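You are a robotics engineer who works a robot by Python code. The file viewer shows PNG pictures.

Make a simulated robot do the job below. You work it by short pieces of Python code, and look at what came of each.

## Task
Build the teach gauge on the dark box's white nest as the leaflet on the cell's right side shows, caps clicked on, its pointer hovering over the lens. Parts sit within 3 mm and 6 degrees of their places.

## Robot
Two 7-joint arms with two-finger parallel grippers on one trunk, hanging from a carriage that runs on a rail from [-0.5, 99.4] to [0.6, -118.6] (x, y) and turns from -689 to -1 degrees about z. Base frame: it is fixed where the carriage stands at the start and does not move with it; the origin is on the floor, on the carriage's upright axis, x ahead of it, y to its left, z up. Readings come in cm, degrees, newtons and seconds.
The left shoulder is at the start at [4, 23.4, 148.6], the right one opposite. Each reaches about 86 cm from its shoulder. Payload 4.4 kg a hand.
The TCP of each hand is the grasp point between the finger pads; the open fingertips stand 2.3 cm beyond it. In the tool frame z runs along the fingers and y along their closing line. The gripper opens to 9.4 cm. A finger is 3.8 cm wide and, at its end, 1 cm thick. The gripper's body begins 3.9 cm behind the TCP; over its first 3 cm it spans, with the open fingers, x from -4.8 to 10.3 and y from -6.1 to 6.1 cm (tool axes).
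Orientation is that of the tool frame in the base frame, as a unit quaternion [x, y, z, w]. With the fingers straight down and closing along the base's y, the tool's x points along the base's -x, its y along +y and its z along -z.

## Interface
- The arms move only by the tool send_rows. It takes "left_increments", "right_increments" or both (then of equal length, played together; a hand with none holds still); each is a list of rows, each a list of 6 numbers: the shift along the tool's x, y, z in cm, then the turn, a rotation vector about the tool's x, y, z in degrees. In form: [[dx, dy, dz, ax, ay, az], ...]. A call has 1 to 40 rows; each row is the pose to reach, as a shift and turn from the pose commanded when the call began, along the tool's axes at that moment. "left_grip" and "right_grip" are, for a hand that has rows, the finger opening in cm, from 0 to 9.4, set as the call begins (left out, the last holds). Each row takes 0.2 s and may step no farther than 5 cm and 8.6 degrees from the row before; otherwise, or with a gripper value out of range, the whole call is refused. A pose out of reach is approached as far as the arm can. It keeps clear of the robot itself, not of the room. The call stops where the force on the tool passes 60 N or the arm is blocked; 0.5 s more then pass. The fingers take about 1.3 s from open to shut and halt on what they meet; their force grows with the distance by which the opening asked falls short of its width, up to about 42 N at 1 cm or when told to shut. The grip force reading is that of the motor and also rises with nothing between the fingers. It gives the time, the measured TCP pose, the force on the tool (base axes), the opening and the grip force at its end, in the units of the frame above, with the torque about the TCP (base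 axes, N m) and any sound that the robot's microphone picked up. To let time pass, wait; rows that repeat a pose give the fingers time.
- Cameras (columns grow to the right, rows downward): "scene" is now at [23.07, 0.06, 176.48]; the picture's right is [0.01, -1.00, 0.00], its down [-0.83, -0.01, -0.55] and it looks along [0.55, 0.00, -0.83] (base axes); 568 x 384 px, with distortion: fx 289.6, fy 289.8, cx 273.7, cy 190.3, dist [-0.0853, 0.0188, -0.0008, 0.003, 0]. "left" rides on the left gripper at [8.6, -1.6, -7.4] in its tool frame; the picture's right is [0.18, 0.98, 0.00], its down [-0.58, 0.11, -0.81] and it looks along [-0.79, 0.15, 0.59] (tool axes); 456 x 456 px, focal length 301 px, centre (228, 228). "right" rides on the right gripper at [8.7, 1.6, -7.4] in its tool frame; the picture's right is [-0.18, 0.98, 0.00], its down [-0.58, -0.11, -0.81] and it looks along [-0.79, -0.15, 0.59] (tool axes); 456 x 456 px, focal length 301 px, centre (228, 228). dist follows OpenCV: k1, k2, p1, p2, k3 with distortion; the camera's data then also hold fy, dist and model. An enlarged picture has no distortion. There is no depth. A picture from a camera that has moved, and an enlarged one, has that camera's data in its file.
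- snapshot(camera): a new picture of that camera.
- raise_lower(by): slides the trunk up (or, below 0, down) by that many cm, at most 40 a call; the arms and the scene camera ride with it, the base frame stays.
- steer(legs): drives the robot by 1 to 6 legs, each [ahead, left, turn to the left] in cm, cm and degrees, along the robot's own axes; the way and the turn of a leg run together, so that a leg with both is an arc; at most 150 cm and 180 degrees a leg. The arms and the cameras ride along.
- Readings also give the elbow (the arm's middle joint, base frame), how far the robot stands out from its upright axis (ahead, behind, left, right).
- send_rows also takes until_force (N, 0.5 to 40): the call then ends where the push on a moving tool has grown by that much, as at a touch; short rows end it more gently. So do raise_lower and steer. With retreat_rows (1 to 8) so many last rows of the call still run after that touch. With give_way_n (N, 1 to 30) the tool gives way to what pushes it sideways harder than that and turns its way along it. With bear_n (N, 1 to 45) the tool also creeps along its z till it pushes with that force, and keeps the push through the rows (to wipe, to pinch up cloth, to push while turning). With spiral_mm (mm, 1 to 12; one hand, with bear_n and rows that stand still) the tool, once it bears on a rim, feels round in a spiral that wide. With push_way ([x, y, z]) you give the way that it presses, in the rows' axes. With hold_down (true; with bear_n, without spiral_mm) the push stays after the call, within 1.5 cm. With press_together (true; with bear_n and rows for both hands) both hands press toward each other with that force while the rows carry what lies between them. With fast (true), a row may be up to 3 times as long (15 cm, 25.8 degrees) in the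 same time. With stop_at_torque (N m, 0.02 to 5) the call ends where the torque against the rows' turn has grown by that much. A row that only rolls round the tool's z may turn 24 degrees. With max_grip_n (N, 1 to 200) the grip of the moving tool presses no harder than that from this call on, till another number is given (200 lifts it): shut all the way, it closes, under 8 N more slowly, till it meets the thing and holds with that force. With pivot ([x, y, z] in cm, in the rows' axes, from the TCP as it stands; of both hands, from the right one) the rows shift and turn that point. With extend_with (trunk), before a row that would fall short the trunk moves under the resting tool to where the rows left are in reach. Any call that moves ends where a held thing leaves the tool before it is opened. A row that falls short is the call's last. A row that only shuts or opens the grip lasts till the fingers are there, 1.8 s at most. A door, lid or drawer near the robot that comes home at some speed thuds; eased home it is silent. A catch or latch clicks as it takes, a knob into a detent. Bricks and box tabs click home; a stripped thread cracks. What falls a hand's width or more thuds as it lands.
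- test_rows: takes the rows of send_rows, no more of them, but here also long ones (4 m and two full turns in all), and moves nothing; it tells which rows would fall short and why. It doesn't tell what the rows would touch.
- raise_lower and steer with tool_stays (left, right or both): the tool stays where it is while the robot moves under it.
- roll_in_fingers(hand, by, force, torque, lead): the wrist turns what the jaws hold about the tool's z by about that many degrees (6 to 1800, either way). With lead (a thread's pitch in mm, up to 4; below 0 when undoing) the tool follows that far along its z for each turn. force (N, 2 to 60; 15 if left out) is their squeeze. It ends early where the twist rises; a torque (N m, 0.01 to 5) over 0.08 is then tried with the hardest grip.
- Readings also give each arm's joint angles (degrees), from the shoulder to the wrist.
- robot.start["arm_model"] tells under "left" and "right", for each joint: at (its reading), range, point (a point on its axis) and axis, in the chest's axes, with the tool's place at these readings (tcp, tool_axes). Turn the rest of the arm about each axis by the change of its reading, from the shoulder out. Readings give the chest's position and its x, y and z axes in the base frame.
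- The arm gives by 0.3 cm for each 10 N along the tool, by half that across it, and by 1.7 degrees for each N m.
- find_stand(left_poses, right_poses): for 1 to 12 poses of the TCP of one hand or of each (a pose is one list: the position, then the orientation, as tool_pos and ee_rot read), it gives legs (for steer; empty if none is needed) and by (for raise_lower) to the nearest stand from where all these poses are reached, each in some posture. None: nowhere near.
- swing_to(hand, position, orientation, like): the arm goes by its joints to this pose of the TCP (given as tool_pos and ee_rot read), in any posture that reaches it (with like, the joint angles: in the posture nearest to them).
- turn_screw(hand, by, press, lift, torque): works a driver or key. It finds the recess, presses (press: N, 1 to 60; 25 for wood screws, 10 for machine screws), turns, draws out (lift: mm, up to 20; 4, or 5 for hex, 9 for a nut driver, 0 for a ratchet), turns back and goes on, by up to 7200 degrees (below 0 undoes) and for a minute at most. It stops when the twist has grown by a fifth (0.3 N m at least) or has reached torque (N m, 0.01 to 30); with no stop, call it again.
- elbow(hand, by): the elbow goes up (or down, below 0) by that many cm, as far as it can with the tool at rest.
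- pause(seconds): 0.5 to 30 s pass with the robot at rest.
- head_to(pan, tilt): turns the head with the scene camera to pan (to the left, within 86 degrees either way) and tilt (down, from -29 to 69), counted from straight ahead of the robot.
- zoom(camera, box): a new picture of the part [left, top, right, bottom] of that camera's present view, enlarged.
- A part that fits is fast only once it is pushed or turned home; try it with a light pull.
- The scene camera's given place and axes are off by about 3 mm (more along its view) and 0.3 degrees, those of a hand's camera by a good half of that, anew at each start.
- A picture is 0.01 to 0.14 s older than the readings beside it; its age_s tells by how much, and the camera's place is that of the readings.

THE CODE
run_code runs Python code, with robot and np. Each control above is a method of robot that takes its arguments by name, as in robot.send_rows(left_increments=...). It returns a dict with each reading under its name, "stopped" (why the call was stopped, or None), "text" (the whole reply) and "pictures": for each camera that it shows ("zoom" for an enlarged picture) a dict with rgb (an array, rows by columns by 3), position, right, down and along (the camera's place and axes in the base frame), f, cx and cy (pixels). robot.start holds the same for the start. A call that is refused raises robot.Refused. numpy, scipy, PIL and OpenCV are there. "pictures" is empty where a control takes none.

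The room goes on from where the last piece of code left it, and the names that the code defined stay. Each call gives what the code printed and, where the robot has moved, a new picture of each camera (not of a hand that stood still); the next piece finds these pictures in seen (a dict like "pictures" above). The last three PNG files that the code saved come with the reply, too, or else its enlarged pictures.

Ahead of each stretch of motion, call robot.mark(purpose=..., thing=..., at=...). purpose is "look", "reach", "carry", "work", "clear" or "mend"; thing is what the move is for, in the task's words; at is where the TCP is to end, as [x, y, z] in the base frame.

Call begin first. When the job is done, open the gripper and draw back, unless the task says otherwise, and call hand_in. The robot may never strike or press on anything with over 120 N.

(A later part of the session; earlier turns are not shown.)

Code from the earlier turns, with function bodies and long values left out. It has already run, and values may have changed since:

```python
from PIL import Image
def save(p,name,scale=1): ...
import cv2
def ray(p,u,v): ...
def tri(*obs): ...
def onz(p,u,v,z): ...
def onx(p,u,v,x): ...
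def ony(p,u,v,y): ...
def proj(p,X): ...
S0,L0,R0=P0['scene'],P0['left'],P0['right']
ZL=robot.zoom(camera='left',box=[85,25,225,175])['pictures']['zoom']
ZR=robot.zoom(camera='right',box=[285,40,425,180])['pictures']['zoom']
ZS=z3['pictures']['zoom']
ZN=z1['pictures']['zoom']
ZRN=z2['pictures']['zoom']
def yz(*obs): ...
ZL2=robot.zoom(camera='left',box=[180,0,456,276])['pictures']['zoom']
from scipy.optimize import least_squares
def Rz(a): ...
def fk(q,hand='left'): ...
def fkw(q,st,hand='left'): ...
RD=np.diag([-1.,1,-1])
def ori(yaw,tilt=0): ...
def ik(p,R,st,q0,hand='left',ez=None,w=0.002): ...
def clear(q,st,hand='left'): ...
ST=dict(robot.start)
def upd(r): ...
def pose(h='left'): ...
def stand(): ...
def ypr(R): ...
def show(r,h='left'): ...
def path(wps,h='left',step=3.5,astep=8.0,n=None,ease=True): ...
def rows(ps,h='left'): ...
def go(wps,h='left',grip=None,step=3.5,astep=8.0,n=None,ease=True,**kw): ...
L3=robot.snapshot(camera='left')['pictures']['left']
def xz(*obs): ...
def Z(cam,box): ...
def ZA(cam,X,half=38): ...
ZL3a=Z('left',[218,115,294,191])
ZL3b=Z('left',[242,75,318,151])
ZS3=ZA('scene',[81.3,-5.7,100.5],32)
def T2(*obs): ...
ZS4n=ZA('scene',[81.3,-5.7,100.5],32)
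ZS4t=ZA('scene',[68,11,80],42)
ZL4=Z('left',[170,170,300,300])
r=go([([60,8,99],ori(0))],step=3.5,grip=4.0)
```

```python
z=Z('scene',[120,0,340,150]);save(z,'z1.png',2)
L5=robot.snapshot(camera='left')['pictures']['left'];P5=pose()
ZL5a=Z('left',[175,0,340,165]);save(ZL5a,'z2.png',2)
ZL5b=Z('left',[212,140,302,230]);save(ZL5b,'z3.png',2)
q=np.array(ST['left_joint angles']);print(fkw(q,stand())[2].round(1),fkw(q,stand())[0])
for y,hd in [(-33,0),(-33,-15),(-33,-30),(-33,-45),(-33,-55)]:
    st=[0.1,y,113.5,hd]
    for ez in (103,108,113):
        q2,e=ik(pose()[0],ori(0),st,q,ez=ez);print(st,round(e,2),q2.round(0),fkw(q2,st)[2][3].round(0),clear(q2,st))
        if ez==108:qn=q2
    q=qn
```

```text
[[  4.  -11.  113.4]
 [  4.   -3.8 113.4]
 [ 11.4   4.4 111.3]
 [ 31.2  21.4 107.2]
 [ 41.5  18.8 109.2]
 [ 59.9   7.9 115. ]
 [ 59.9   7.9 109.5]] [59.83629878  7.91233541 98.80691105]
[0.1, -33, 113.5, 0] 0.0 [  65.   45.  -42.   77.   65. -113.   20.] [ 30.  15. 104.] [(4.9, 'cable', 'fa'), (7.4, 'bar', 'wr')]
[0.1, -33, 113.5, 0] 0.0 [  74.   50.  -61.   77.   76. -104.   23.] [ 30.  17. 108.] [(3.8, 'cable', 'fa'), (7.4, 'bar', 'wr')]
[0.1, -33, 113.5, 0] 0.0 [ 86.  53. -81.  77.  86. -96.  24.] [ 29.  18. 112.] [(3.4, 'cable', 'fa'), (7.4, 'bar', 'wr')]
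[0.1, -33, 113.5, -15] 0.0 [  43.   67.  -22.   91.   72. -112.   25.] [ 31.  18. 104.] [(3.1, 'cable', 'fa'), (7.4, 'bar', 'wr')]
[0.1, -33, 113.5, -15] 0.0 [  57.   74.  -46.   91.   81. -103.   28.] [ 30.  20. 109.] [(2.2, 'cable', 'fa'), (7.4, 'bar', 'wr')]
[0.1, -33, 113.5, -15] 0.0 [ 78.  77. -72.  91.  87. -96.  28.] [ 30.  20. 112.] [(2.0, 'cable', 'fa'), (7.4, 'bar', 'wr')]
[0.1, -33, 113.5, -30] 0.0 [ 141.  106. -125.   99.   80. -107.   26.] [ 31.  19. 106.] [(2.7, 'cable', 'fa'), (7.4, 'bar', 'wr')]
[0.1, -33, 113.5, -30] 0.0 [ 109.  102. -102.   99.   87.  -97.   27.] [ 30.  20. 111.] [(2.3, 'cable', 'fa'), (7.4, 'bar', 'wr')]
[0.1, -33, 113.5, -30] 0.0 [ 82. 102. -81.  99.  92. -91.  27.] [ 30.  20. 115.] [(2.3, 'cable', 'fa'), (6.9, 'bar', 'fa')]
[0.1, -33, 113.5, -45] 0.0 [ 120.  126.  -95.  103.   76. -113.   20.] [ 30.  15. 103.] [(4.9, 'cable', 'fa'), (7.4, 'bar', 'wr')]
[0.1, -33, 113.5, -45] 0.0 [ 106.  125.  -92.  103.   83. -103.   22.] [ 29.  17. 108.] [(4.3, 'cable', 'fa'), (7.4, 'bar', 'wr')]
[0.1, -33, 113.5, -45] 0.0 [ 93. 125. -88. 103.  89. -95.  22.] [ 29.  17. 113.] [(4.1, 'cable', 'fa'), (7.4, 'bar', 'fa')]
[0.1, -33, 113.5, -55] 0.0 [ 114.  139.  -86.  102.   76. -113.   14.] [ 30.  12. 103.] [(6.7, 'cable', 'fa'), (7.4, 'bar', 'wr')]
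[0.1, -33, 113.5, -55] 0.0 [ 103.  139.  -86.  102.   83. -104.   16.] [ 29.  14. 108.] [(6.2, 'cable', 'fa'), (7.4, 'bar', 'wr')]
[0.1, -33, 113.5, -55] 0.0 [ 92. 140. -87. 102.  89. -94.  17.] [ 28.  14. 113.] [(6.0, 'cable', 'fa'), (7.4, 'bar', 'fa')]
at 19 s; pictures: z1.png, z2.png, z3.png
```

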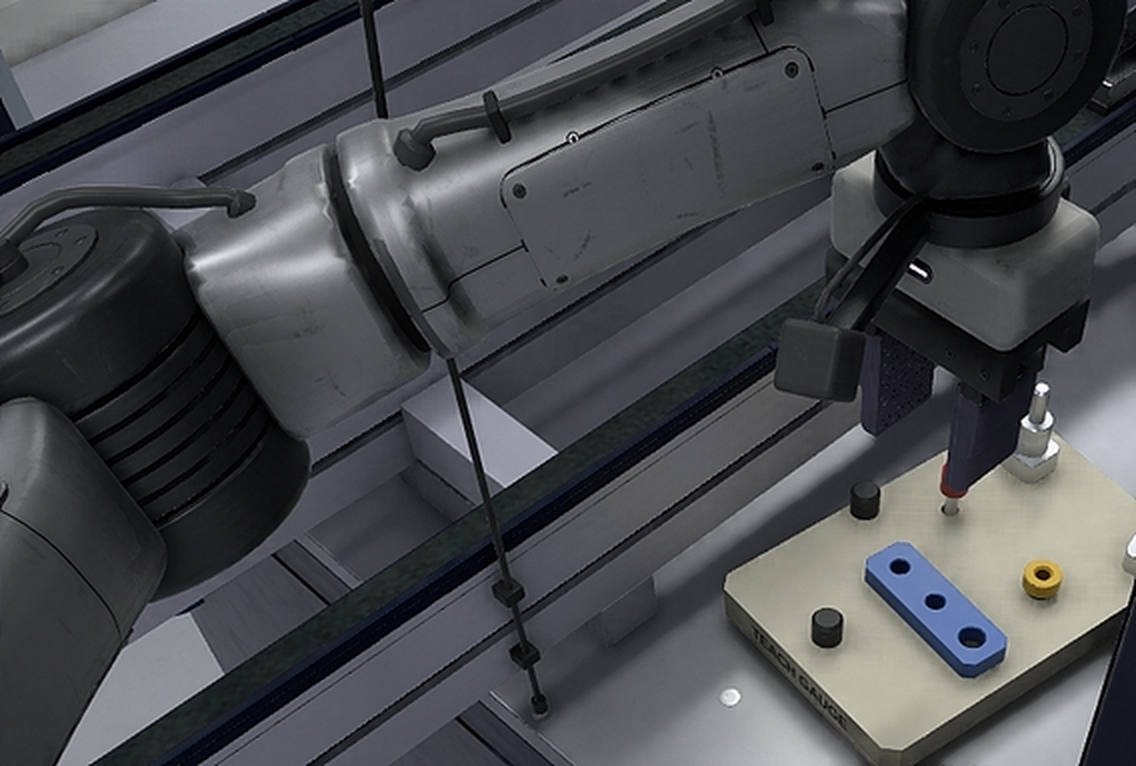

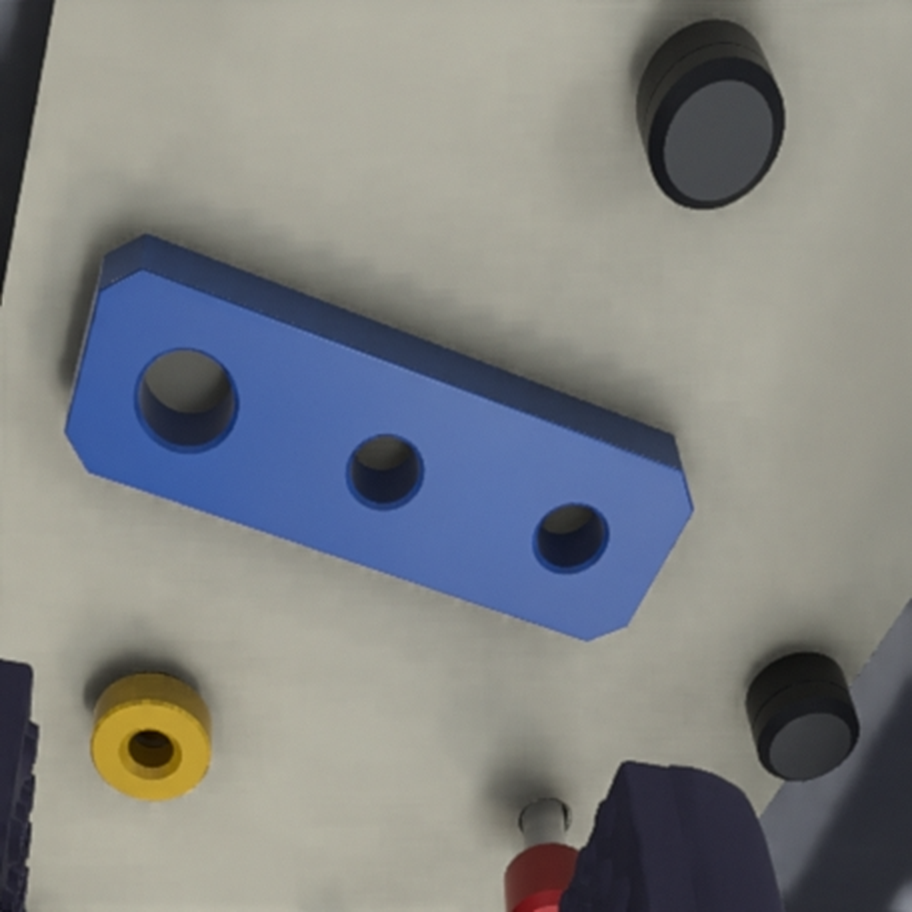

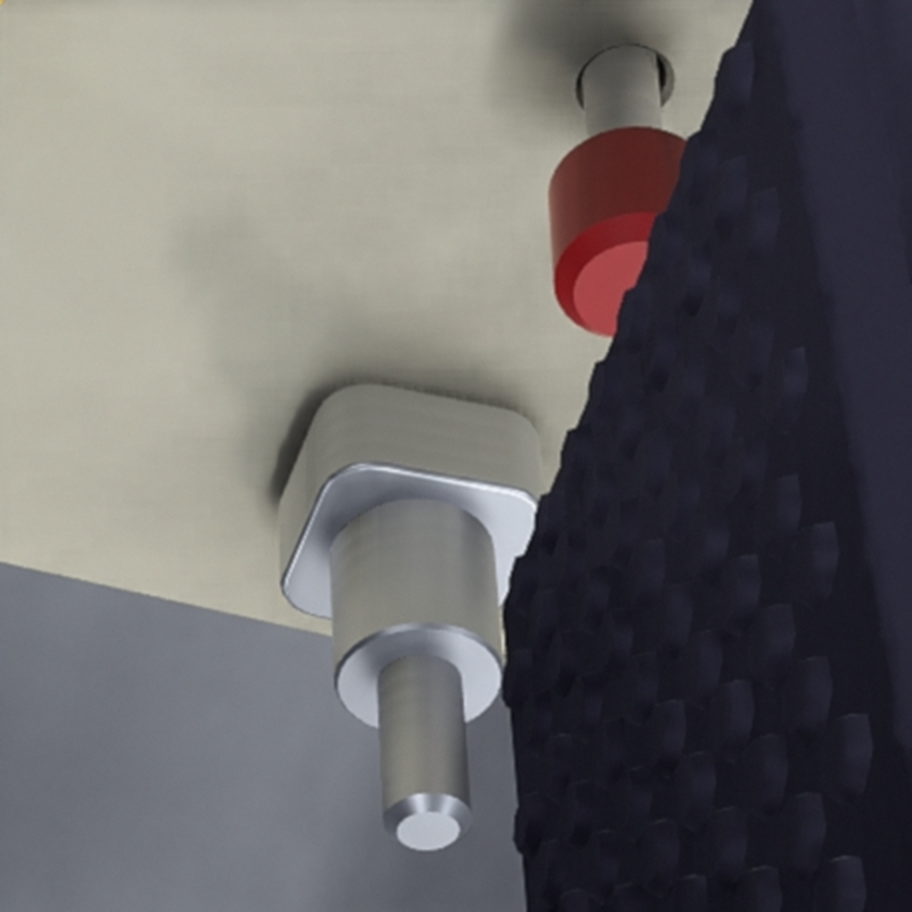

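```python
robot.mark(purpose='reach',thing='stand that reaches the posts and the nest',at=[60,8,99])
r=robot.steer(legs=[[0.04,-6.8,0],[0,0,-55]],tool_stays='left');show(r)
print(r['right_tool_pos'],r['right_elbow'])
S6=robot.snapshot(camera='scene')['pictures']['scene'];save(S6,'s.png',2)
```

```text
t 28.6 stopped None | pos [59.34  8.65 99.03] ypr [ 0.46 -0.    0.11] F [0.5, 0.1, -0.2] M [0.0, 0.0, 0.02] w 3.95 gf 0.1
  q [64.1, 140.7, -90.3, 100.6, 107.2, -70.3, 11.5] el [28.57, 11.65, 125.14] stand [0.23, -33.88, 113.64, -54.3] [(1.0, 'bar', 'fa'), (7.1, 'cable', 'fa')]
[2.6, -59.41, 70.97] [-28.6, -67.68, 82.34]
at 29 s; pictures: scene, right, left, s.png
```

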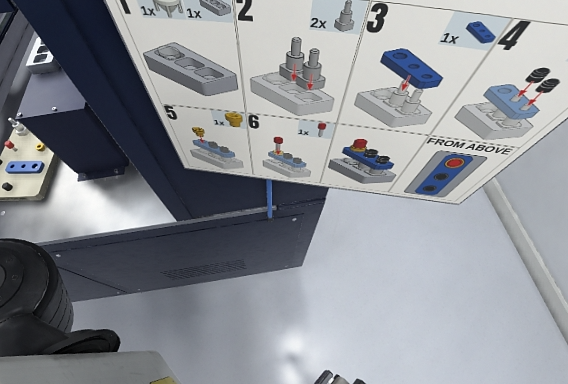

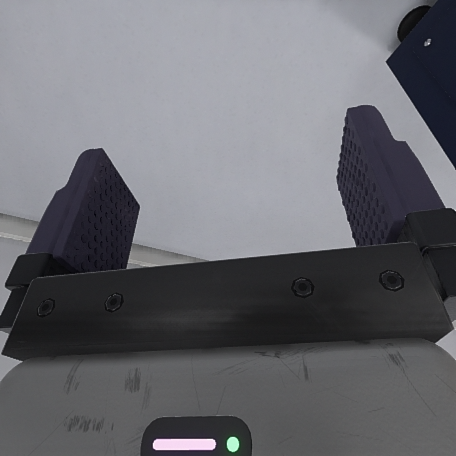

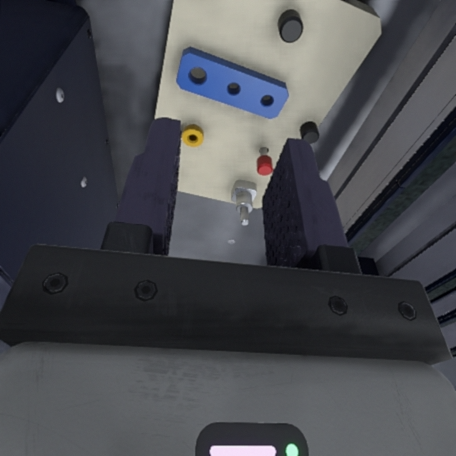

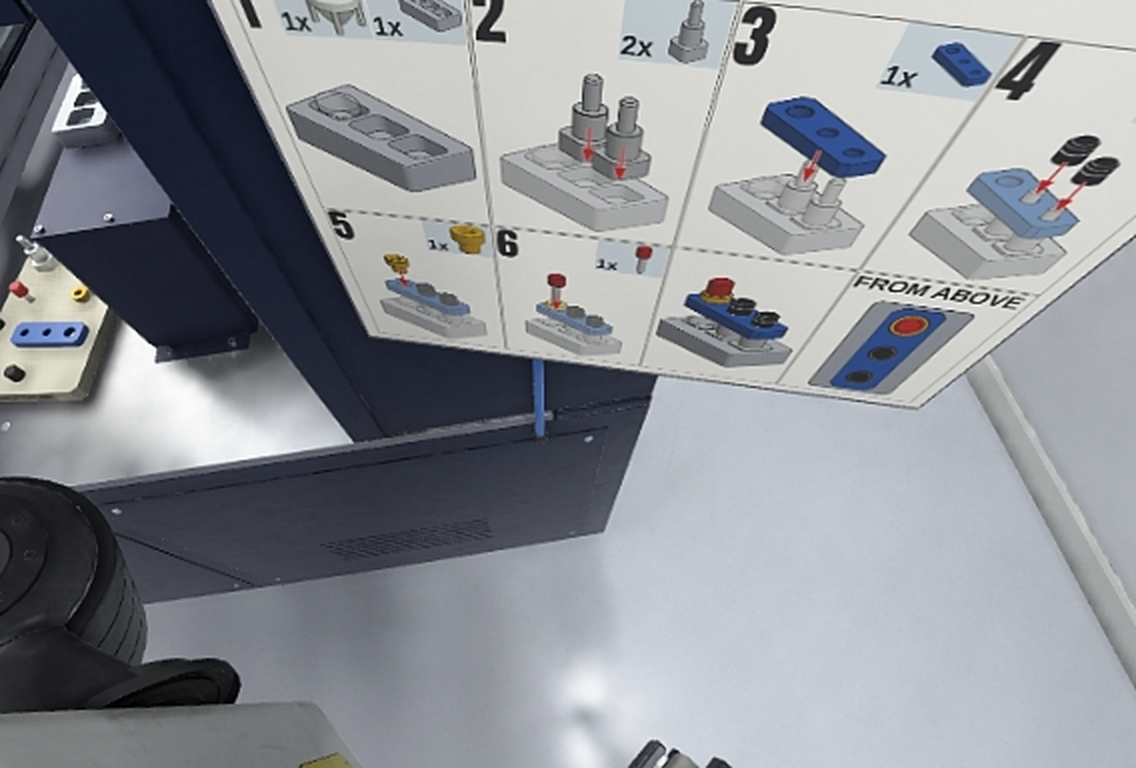

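```python
z=Z('scene',[125,0,345,130]);save(z,'z1.png',2)
z=Z('scene',[340,0,568,150]);save(z,'z2.png',2)
a=Z('scene',[160,100,335,195]);b=Z('scene',[320,115,495,210])
im=np.vstack([a['rgb'][:,:min(a['rgb'].shape[1],b['rgb'].shape[1])],b['rgb'][:,:min(a['rgb'].shape[1],b['rgb'].shape[1])]]);save({'rgb':im},'z3.png',2)
L6=robot.snapshot(camera='left')['pictures']['left'];P6=pose()
ZL6a=Z('left',[165,5,335,175]);ZL6b=Z('left',[205,140,295,230])
```

```text
at 29 s; pictures: z1.png, z2.png, z3.png
```

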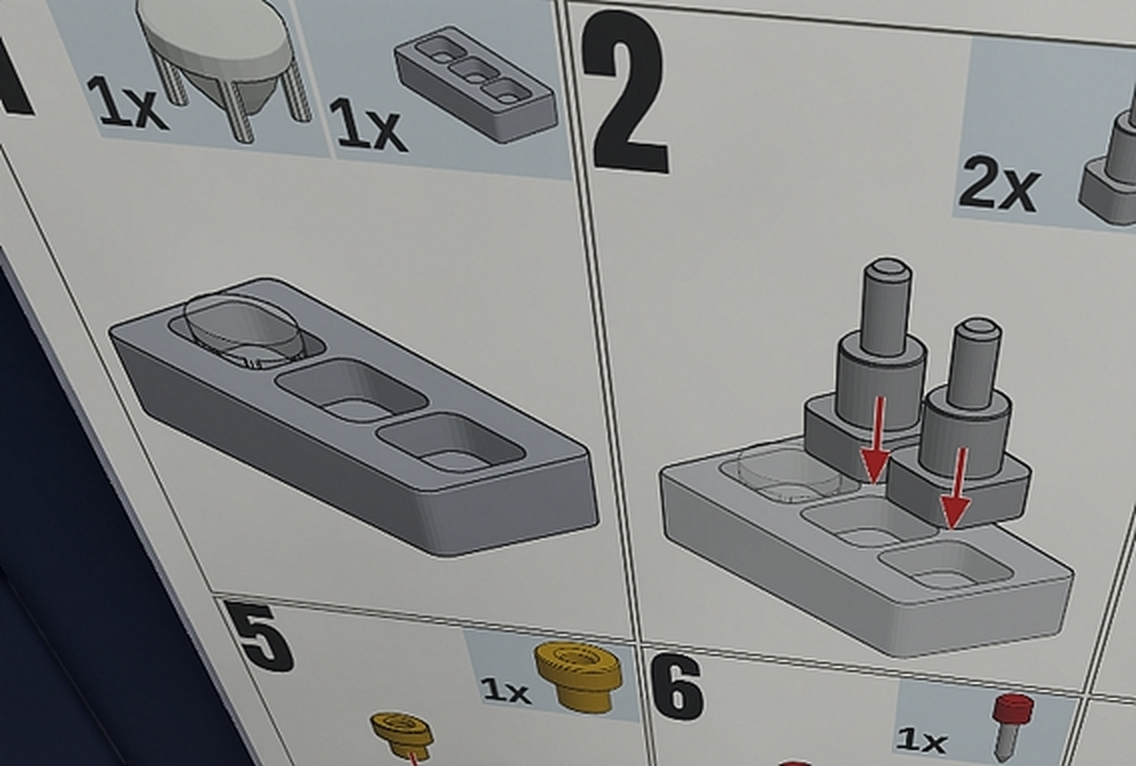

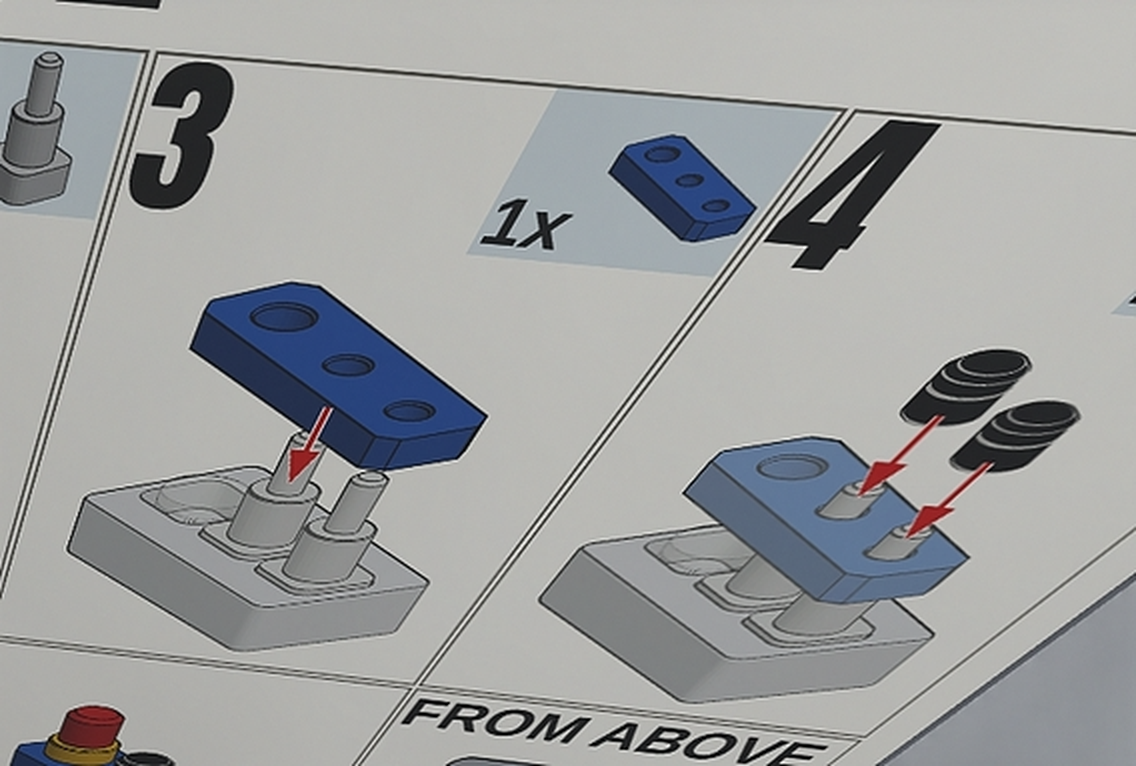

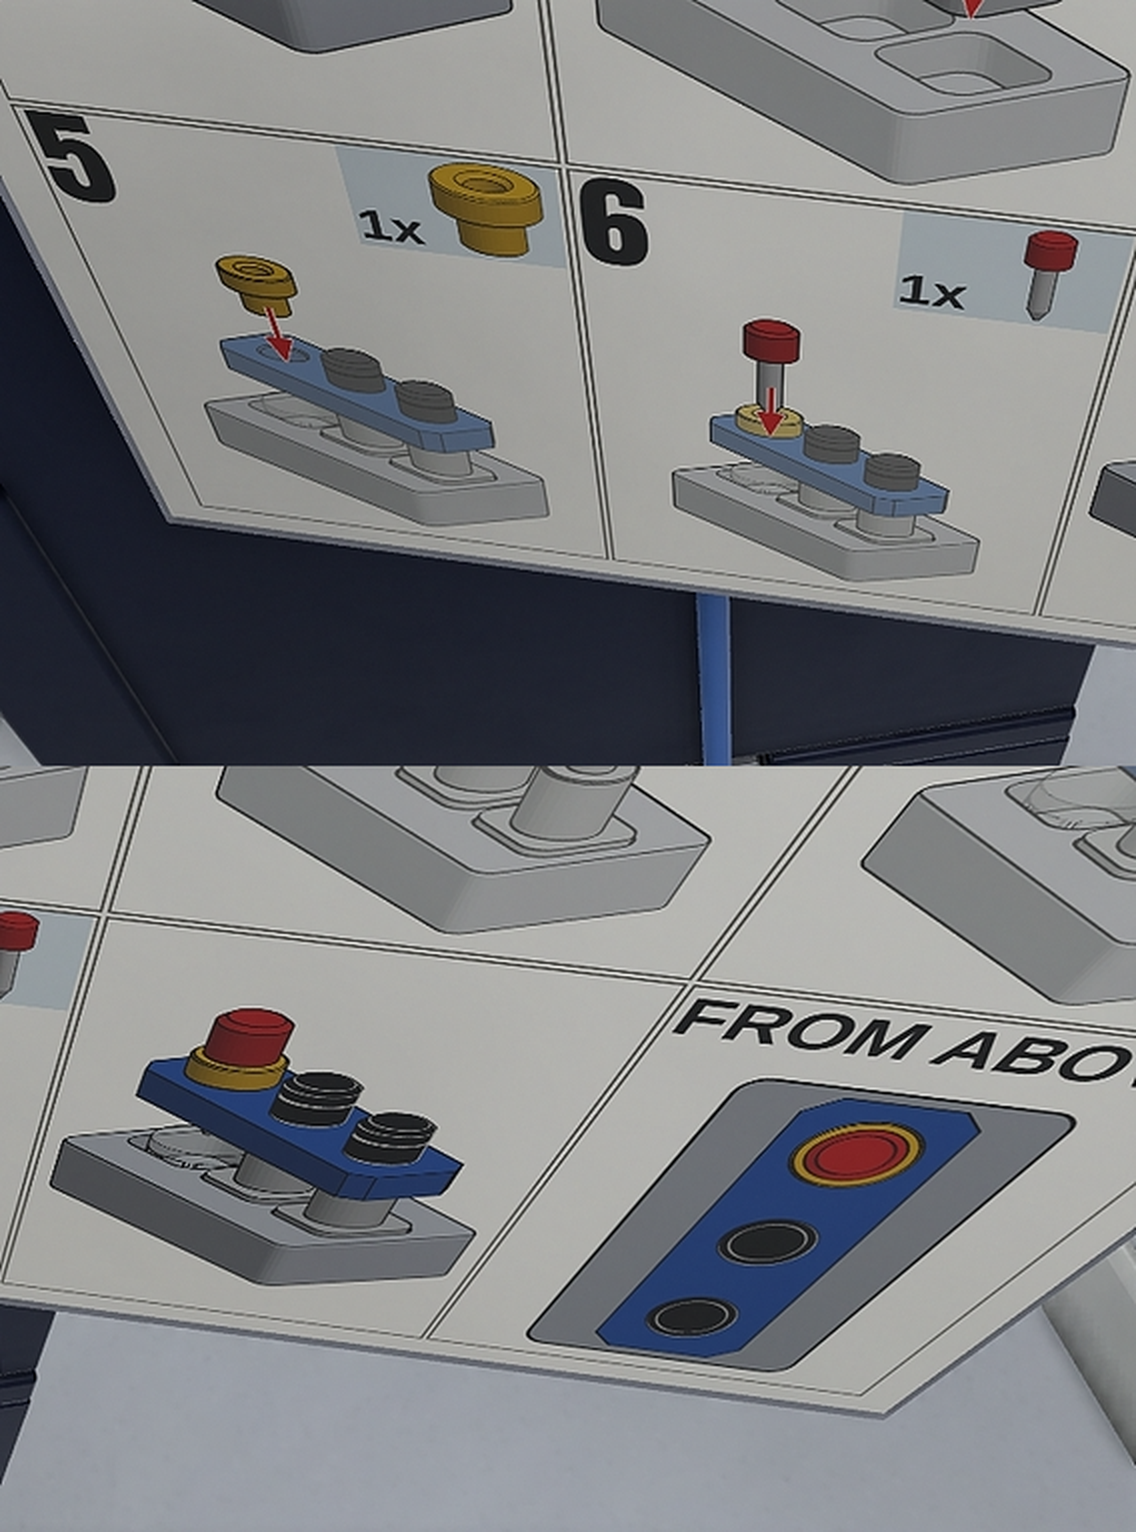

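```python
robot.mark(purpose='reach',thing='posts on the tray',at=[59.4,8.6,92])
r=robot.raise_lower(by=-7);show(r)
r=robot.elbow(hand='left',by=-10);show(r)
robot.mark(purpose='look',thing='nest and tray',at=[59.4,8.6,92])
r=robot.head_to(pan=85,tilt=33);upd(r)
S7=robot.snapshot(camera='scene')['pictures']['scene'];print(S7['position'])
L7=robot.snapshot(camera='left')['pictures']['left'];P7=pose()
ZS7n=ZA('scene',[80.5,-5.6,102],32);save(ZS7n,'z1.png',2)
ZL7=Z('left',[140,50,360,270]);save(ZL7,'z2.png',2)
```

```text
t 30.1 stopped None | pos [59.25  8.71 92.11] ypr [ 0.46 -0.    0.11] F [0.0, -0.2, -0.8] M [-0.02, -0.01, 0.02] w 3.95 gf 0.0
  q [64.2, 140.7, -90.2, 100.6, 107.2, -70.3, 11.5] el [28.66, 11.5, 118.12] stand [0.19, -33.95, 106.61, -54.3] [(7.2, 'cable', 'fa'), (7.5, 'bar', 'fa')]
t 31.3 stopped None | pos [59.4   8.69 91.9 ] ypr [0.46 0.   0.  ] F [0.0, -0.2, 0.3] M [-0.04, 0.0, 0.02] w 3.95 gf 0.1
  q [85.3, 140.5, -87.9, 100.6, 93.3, -88.5, 14.8] el [26.85, 13.56, 108.95] stand [0.18, -33.95, 106.6, -54.3] [(6.1, 'cable', 'fa'), (9.7, 'box', 'wr')]
[ 17.19 -42.28 137.77]
at 33 s; pictures: scene, right, left, z1.png, z2.png
```

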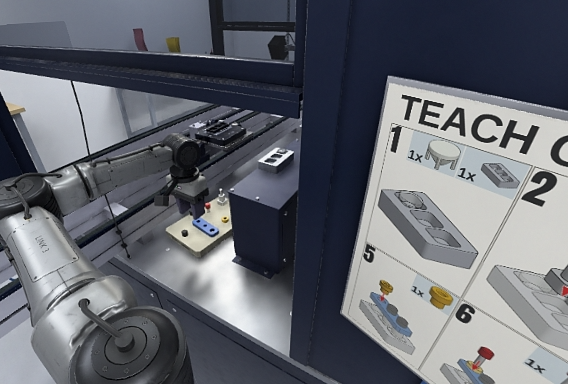

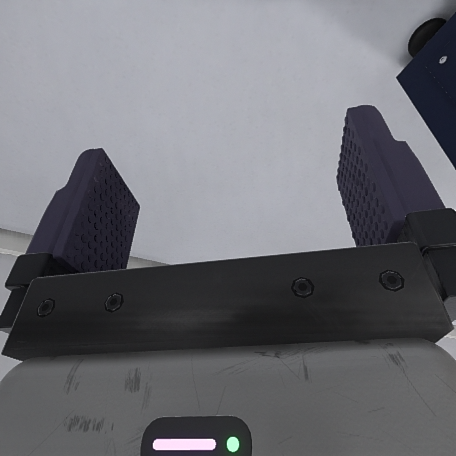

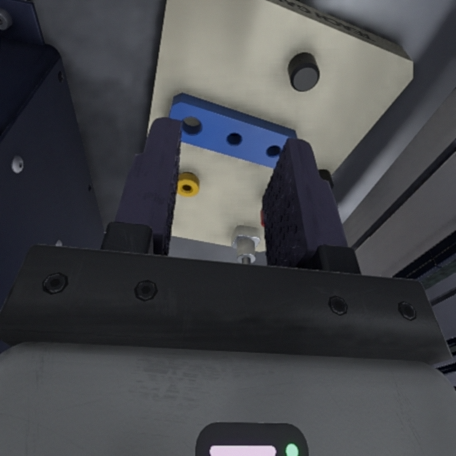

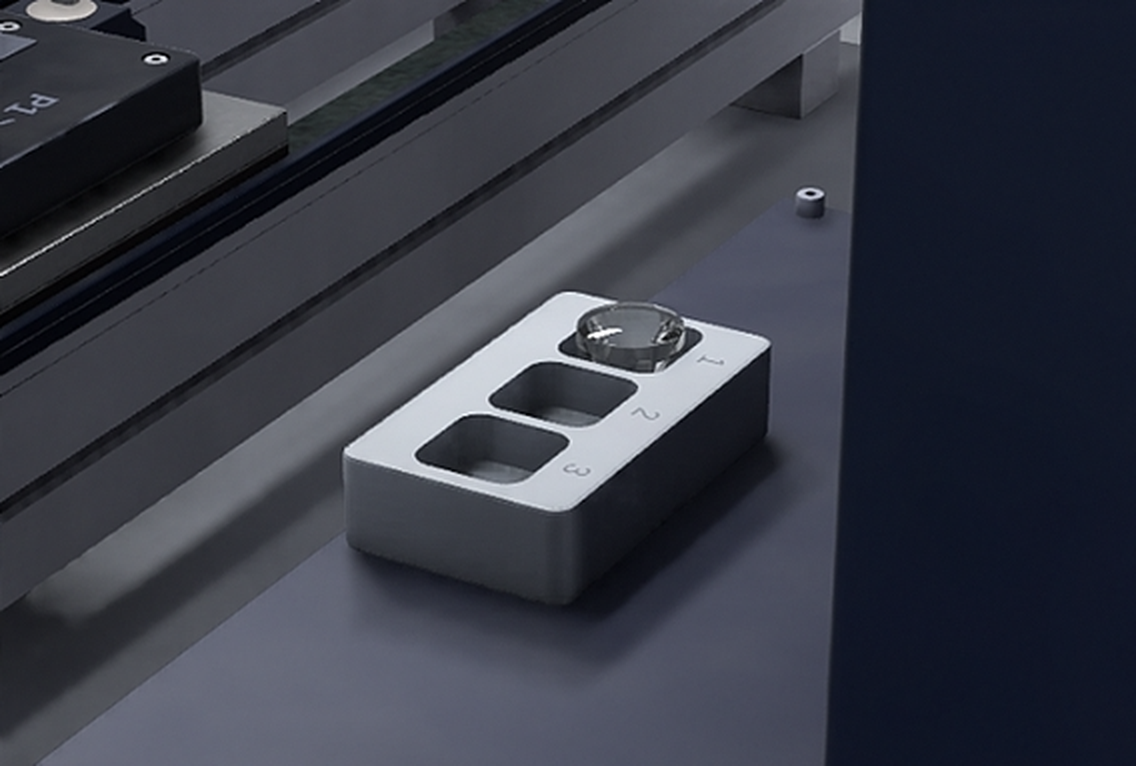

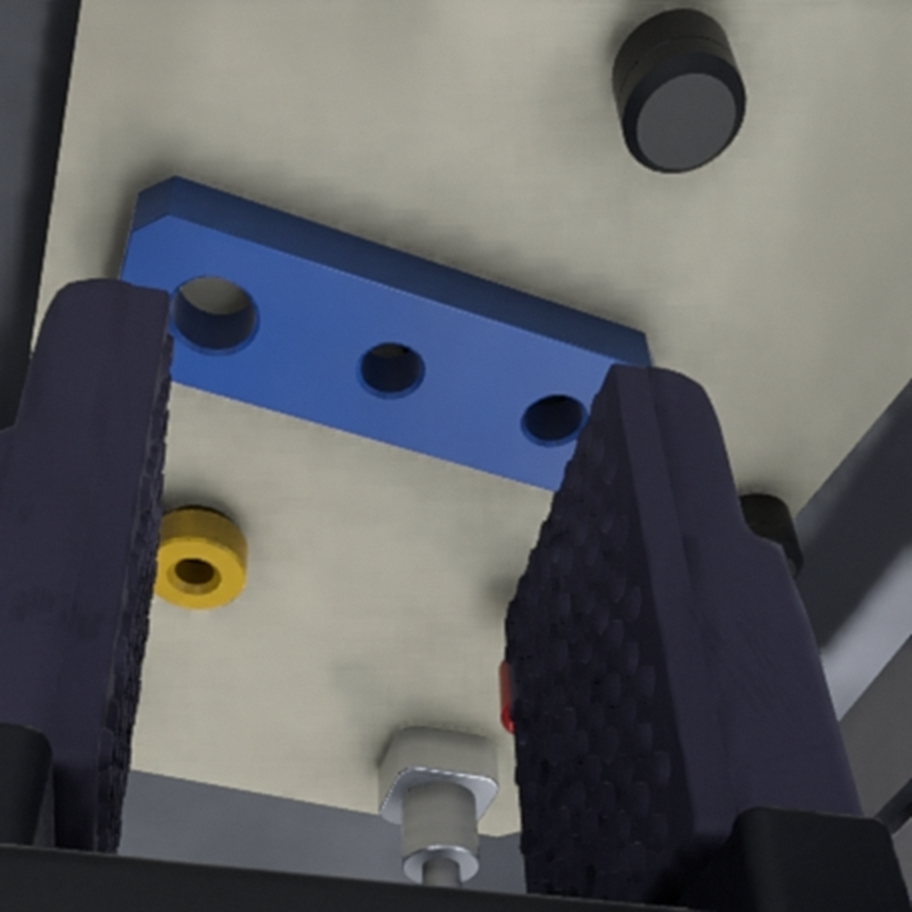

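```python
STN={}  # picture id -> (camera, station)
def reg(cam,stn,*ps):
    for p in ps: p['cam']=cam;p['stn']=cam+str(stn)
reg('left',0,L0,ZL,ZL2);reg('right',0,R0,ZR,ZRN);reg('scene',0,S0,ZN,ZS);reg('left',3,L3,ZL3a,ZL3b);reg('scene',3,ZS3)
reg('left',4,ZL4);reg('scene',4,ZS4n,ZS4t);reg('left',5,L5,ZL5a,ZL5b);reg('left',6,L6,ZL6a,ZL6b);reg('left',7,L7,ZL7);reg('scene',7,S7,ZS7n)
OB=dict(
cap1=[(ZL3b,650,226,2),(ZL,234,130,1),(ZR,276,112,1),(ZS4t,311,456,2),(ZL4,518,518,2),(ZL5a,718,140,2),(ZL7,686,121,2)],
cap2=[(ZL3b,752,714,2),(ZL,312,271,1),(ZR,342,238,1),(ZS4t,383,215,2),(ZL5a,807,746,2)],
big=[(ZL3b,190,411,2),(ZL,131,186,1),(ZR,144,212,1),(ZS4t,582,491,2),(ZL4,147,598,2),(ZL5a,187,400,2),(ZL7,213,315,2)],
mid=[(ZL3b,359,469,2),(ZL,183,202,1),(ZR,200,211,1),(ZS4t,513,424,2),(ZL4,302,625,2),(ZL5a,385,471,2),(ZL7,392,370,2)],
end=[(ZL3b,524,525,2),(ZL,233,218,1),(ZS4t,446,359,2),(ZL5a,571,538,2),(ZL7,555,420,2)],
ring=[(ZL3a,399,240,2),(ZL,143,274,1),(ZR,140,301,1),(ZS4t,714,374,2),(ZL5a,151,751,2),(ZL7,194,574,2)],
post2=[(ZL3a,663,736,2),(ZL,238,410,1),(ZS4t,712,26,2),(ZL5b,428,831,2)],
post1=[(ZL3a,165,617,2),(ZR,95,424,1)],
ptr=[(ZL3a,787,416,2),(ZL,253,321,1),(ZS4t,553,176,2)],
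ptrhole=[(ZL3a,778,306,2),(ZL,259,296,1),(ZS4t,541,254,2),(ZL5b,625,82,2)],
corner=[(ZL4,134,284,2),(ZS4t,412,698,2),(ZR,134,58,1),(ZL,107,32,1)],
screw=[(ZL4,709,171,2),(ZS4t,129,604,2),(ZL,281,9,1),(R0,384.5,27,1),(ZS,380,527,2)],
p3=[(ZS3,477,442,2),(ZN,302,385,1.5),(ZRN,363,363,1.5),(ZS4n,463,414,2),(ZS7n,493,448,2)],
p2=[(ZS3,549,372,2),(ZN,298,328,1.5),(ZRN,371,441,1.5),(ZS4n,555,336,2),(ZS7n,563,395,2)])
def camRt(p,m=np.zeros(6),s=np.zeros(6)):
    R=np.array([p['right'],p['down'],p['along']],float).T
    U,_,V=np.linalg.svd(R);R=U@V
    t=np.array(p['position'],float)+R@m[:3]+s[:3]
    return cv2.Rodrigues(np.radians(s[3:]))[0]@R@cv2.Rodrigues(np.radians(m[3:]))[0],t
def BA(extra=None):
    names=list(OB);stn=sorted({o[0]['stn'] for v in OB.values() for o in v});cams=['left','right','scene']
    X0=np.array([T2(*OB[k])[0] for k in names])
    def un(x):
        return dict(zip(cams,x[:18].reshape(3,6))),dict(zip(stn,x[18:18+6*len(stn)].reshape(-1,6))),dict(zip(names,x[18+6*len(stn):].reshape(-1,3)))
    def f(x):
        M,S,X=un(x);e=[];C={}
        for k in names:
            for p,u,v,sc in OB[k]:
                if id(p) not in C:C[id(p)]=camRt(p,M[p['cam']],S[p['stn']])
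                R,t=C[id(p)];c=R.T@(X[k]-t)
                e+=[(p['cx']+p['f']*c[0]/c[2]-u/sc)/1.0,(p['cy']+p['f']*c[1]/c[2]-v/sc)/1.0]
        for c in cams:e+=list(M[c]/(np.array([.3,.3,.5,.3,.3,.3])*(1 if c=='scene' else .55)))
        for s in stn:e+=list(S[s]/np.array([.08,.08,.08,.08,.08,.08]))
        if extra:e+=list(extra(X))
        return np.array(e)
    s=least_squares(f,np.r_[np.zeros(18+6*len(stn)),X0.ravel()])
    print('cost',s.cost,len(s.fun),len(s.x));return un(s.x)
ex=lambda X:np.array([X['big'][2]-X['mid'][2],X['end'][2]-X['mid'][2],X['cap1'][2]-X['cap2'][2],X['post1'][2]-X['post2'][2],X['p2'][2]-X['p3'][2],X['corner'][2]-X['ptrhole'][2]])/0.02
MM,SS,XX=BA(ex)
for k,v in MM.items():print(k,v.round(2))
for k,v in SS.items():print(k,v.round(2))
for k,v in XX.items():print(k,v.round(2))
```

```text
cost 21.8547718291976 222 120
left [ 0.03  0.02 -0.02  0.02 -0.09 -0.14]
right [ 0.04  0.07 -0.07 -0.04  0.06  0.07]
scene [-0.1   0.23  0.52 -0.05  0.06  0.15]
left0 [-0.04 -0.05  0.02 -0.05  0.05 -0.01]
left3 [ 0.01  0.    0.01  0.01 -0.03 -0.01]
left4 [ 0.03  0.04  0.03  0.02 -0.05 -0.  ]
left5 [ 0.01  0.03 -0.02 -0.    0.02  0.02]
left7 [ 0.   -0.   -0.03 -0.01  0.01  0.01]
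right0 [ 0.01  0.01  0.02  0.02 -0.01  0.  ]
scene0 [ 0.02 -0.01 -0.01 -0.02 -0.04 -0.02]
scene3 [ 0.    0.01  0.    0.01 -0.01  0.01]
scene4 [-0.03 -0.01 -0.   -0.02  0.04 -0.01]
scene7 [-0.01 -0.   -0.01 -0.01  0.01  0.  ]
cap1 [59.12 13.41 81.34]
cap2 [67.8  18.7  81.34]
big [64.03  6.96 80.96]
mid [64.54 10.17 80.96]
end [65.05 13.38 80.96]
ring [70.38  7.18 81.02]
post2 [77.66 14.25 85.39]
post1 [76.44  3.93 85.39]
ptr [71.44 14.94 82.98]
ptrhole [71.44 15.09 79.74]
corner [55.67  5.98 79.74]
screw [53.47 15.66 77.43]
p3 [ 77.06  -5.6  101.43]
p2 [ 80.29  -5.59 101.43]
at 33 s; pictures: none, as the robot has not moved
```

```python
def cam(p): return camRt(p,MM[p['cam']],SS.get(p.get('stn'),np.zeros(6)))
def cproj(p,X):
    R,t=cam(p);c=(np.atleast_2d(X)-t)@R
    return np.c_[p['cx']+p['f']*c[:,0]/c[:,2],p['cy']+p['f']*c[:,1]/c[:,2]]
def cray(p,u,v,s=2):
    R,t=cam(p);d=R@np.array([(u/s-p['cx'])/p['f'],(v/s-p['cy'])/p['f'],1]);return t,d/np.linalg.norm(d)
def cz(p,u,v,z,s=2):
    t,d=cray(p,u,v,s);return t+d*(z-t[2])/d[2]
def circ(c,r,n=72,R=np.eye(3)):
    a=np.linspace(0,2*np.pi,n+1);return np.array(c)+np.c_[r*np.cos(a),r*np.sin(a),0*a]@R.T
def rsq(c,a,rc,yaw,b=None,R=np.eye(3)):
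    b=b or a;P=[]
    for k,(sx,sy) in enumerate([(1,1),(-1,1),(-1,-1),(1,-1)]):
        for t in np.linspace(k*90,k*90+90,9):
            P.append([sx*(a/2-rc)+rc*np.cos(np.radians(t)),sy*(b/2-rc)+rc*np.sin(np.radians(t)),0])
    P.append(P[0]);return np.array(c)+np.array(P)@Rz(yaw).T@R.T
def overlay(p,curves,name,s=2,gain=1.0):
    im=cv2.resize(np.asarray(p['rgb']).astype(np.uint8),None,fx=s,fy=s,interpolation=cv2.INTER_CUBIC)
    if gain!=1: im=(255*(im/255.)**(1/gain)).astype(np.uint8)
    for i,c in enumerate(curves):
        uv=cproj(p,c)*s-0.5
        cv2.polylines(im,[np.round(uv*16).astype(np.int32)],False,[(0,255,0),(255,0,255),(255,128,0)][i%3],1,cv2.LINE_AA,4)
    Image.fromarray(im).save(name)
def dcurve(p,curve,pts,s=2):
    uv=cproj(p,curve)*s;A=uv[:-1];B=uv[1:];D=B-A;L=(D**2).sum(1)+1e-12;out=[]
    for q in np.array(pts,float):
        t=np.clip(((q-A)*D).sum(1)/L,0,1);E=q-(A+D*t[:,None]);d=np.hypot(*E.T);i=d.argmin()
        out.append(d[i]*np.sign(D[i,0]*E[i,1]-D[i,1]*E[i,0]))
    return np.array(out)
ZT=79.74
def f(x):
    a,rc,y2,h1,h2,r2,y1,x1,yy1=x;c=XX['post2'][:2];e=[]
    e+=list(dcurve(ZL5b,rsq([*c,ZT+h1],a,rc,y2),[(365,462),(440,473),(510,486),(320,490),(300,535),(281,585),(295,606),(325,617),(536,503)]))
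    e+=list(dcurve(ZL5b,rsq([*c,ZT],a,rc,y2),[(365,383),(440,394),(505,406),(320,408),(300,450)]))
    e+=list(dcurve(ZL5b,circ([*c,ZT+h2],r2),[(418,623),(334,682),(503,672),(360,720),(480,712),(365,637),(475,636)]))
    e+=list(dcurve(ZL3a,rsq([*c,ZT+h1],a,rc,y2),[(625,532),(700,547),(726,567),(712,597),(585,578),(569,613),(595,633)]))
    e+=list(dcurve(ZL3a,rsq([x1,yy1,ZT+h1],a,rc,y1),[(120,418),(200,412),(228,432),(237,495),(222,516),(92,445),(99,505)]))
    e+=list(cproj(ZL3a,[x1,yy1,85.39])[0]*2-[165,617])
    return e
s=least_squares(f,[2.6,.55,-3,1.5,3.4,.9,12,76.44,3.93]);print(s.x.round(2),s.fun.round(1))
PA,PRC,Y2,H1,H2,R2,Y1,x1,y1=s.x;H3=85.39-ZT
def post(b,yaw,R=np.eye(3)):
    b=np.array(b,float);z=R[:,2]
    return [rsq(b,PA,PRC,yaw,R=R),rsq(b+z*H1,PA,PRC,yaw,R=R),circ(b+z*H1,R2,R=R),circ(b+z*H2,R2,R=R),circ(b+z*H2,.42,R=R),circ(b+z*H3,.29,R=R)]
overlay(ZL5b,post([*XX['post2'][:2],ZT],Y2),'z1.png')
overlay(ZL3a,post([*XX['post2'][:2],ZT],Y2)+post([x1,y1,ZT],Y1),'z2.png')
overlay(ZS4n,[rsq(XX['p3'],2.72,.6,0.3),rsq(XX['p2'],2.72,.6,0.3),rsq(XX['p3']-[0,0,1.3],2.72,.6,0.3)],'z3.png')
```

```text
[ 2.73  0.6  -3.99  1.39  3.41  0.99 16.98 76.46  3.93] [ 0.8  0.9  1.3  1.3  1.7  2.1  1.2  1.7 -1.1 -4.  -2.5 -1.4 -2.1 -0.
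  0.1  0.5 -0.2  0.6 -0.7  0.8 -1.2  0.4 -0.2  1.5  0.7 -2.  -0.8 -0.2
  0.3 -0.2 -1.   1.1 -0.3 -0.8  0.9 -0.1  0. ]
at 33 s; pictures: z1.png, z2.png, z3.png
```

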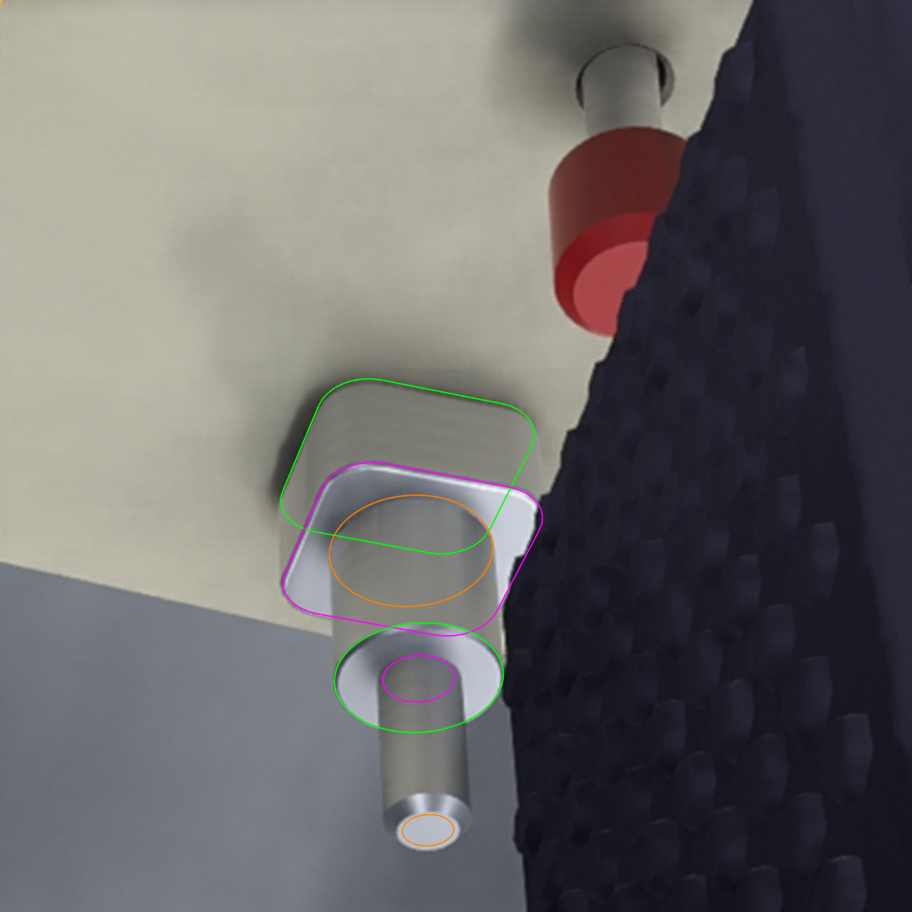

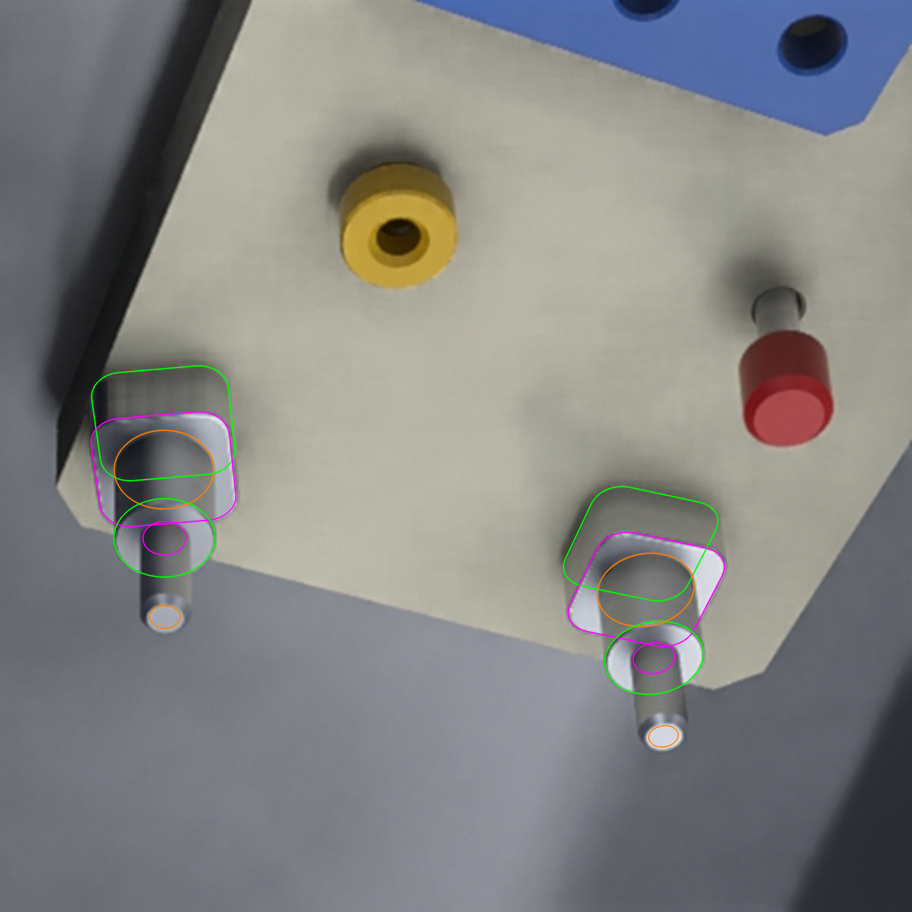

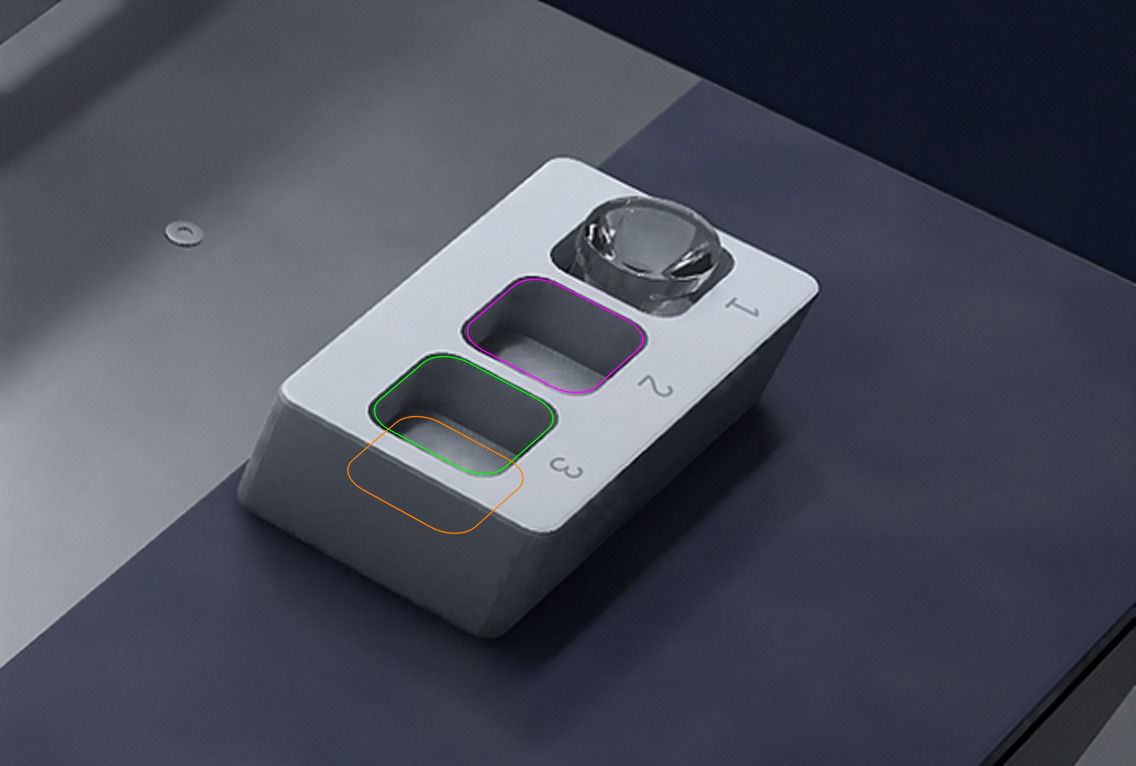

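```python
p,R=pose()
ZG=ZA('scene',p+[0,0,9],58);reg('scene',7,ZG)
def rect(p,R,x0,x1,y0,y1,z): return p+np.array([[x0,y0,z],[x1,y0,z],[x1,y1,z],[x0,y1,z],[x0,y0,z]])@R.T
overlay(ZG,[rect(p,R,-4.8,4.8,-6.1,6.1,-3.9),rect(p,R,-4.8,4.8,-6.1,6.1,-9),rect(p,R,-1.9,1.9,-3,3,2.3)],'z1.png',gain=1.5)
print('box corner',cz(L0,73,248,98.6),cz(ZS4t,927,230,98.6),T2((L0,73,248,2),(ZS4t,927,230,2),(R0,583,337,2)))
print(cz(ZN,218,79,98.6,1.5))
p0=np.array(robot.start['right_tool_pos']);
overlay(ZS,[rect(p0,RD,-4.8,4.8,-6.1,6.1,-3.9),rect(p0,RD,-4.8,4.8,-4.8,4.8,-7),rect(p0,RD,-4.8,4.8,-4.8,4.8,-10)],'z2.png',gain=1.3)
save(ZG,'z3.png',2)
```

```text
box corner [61.92733502 -1.87702537 98.6       ] [62.23567173 -2.25865337 98.6       ] (array([62.57, -2.11, 98.33]), [0.38, 0.51, 0.37])
[98.81027366 -2.11714825 98.6       ]
at 33 s; pictures: z1.png, z2.png, z3.png
```

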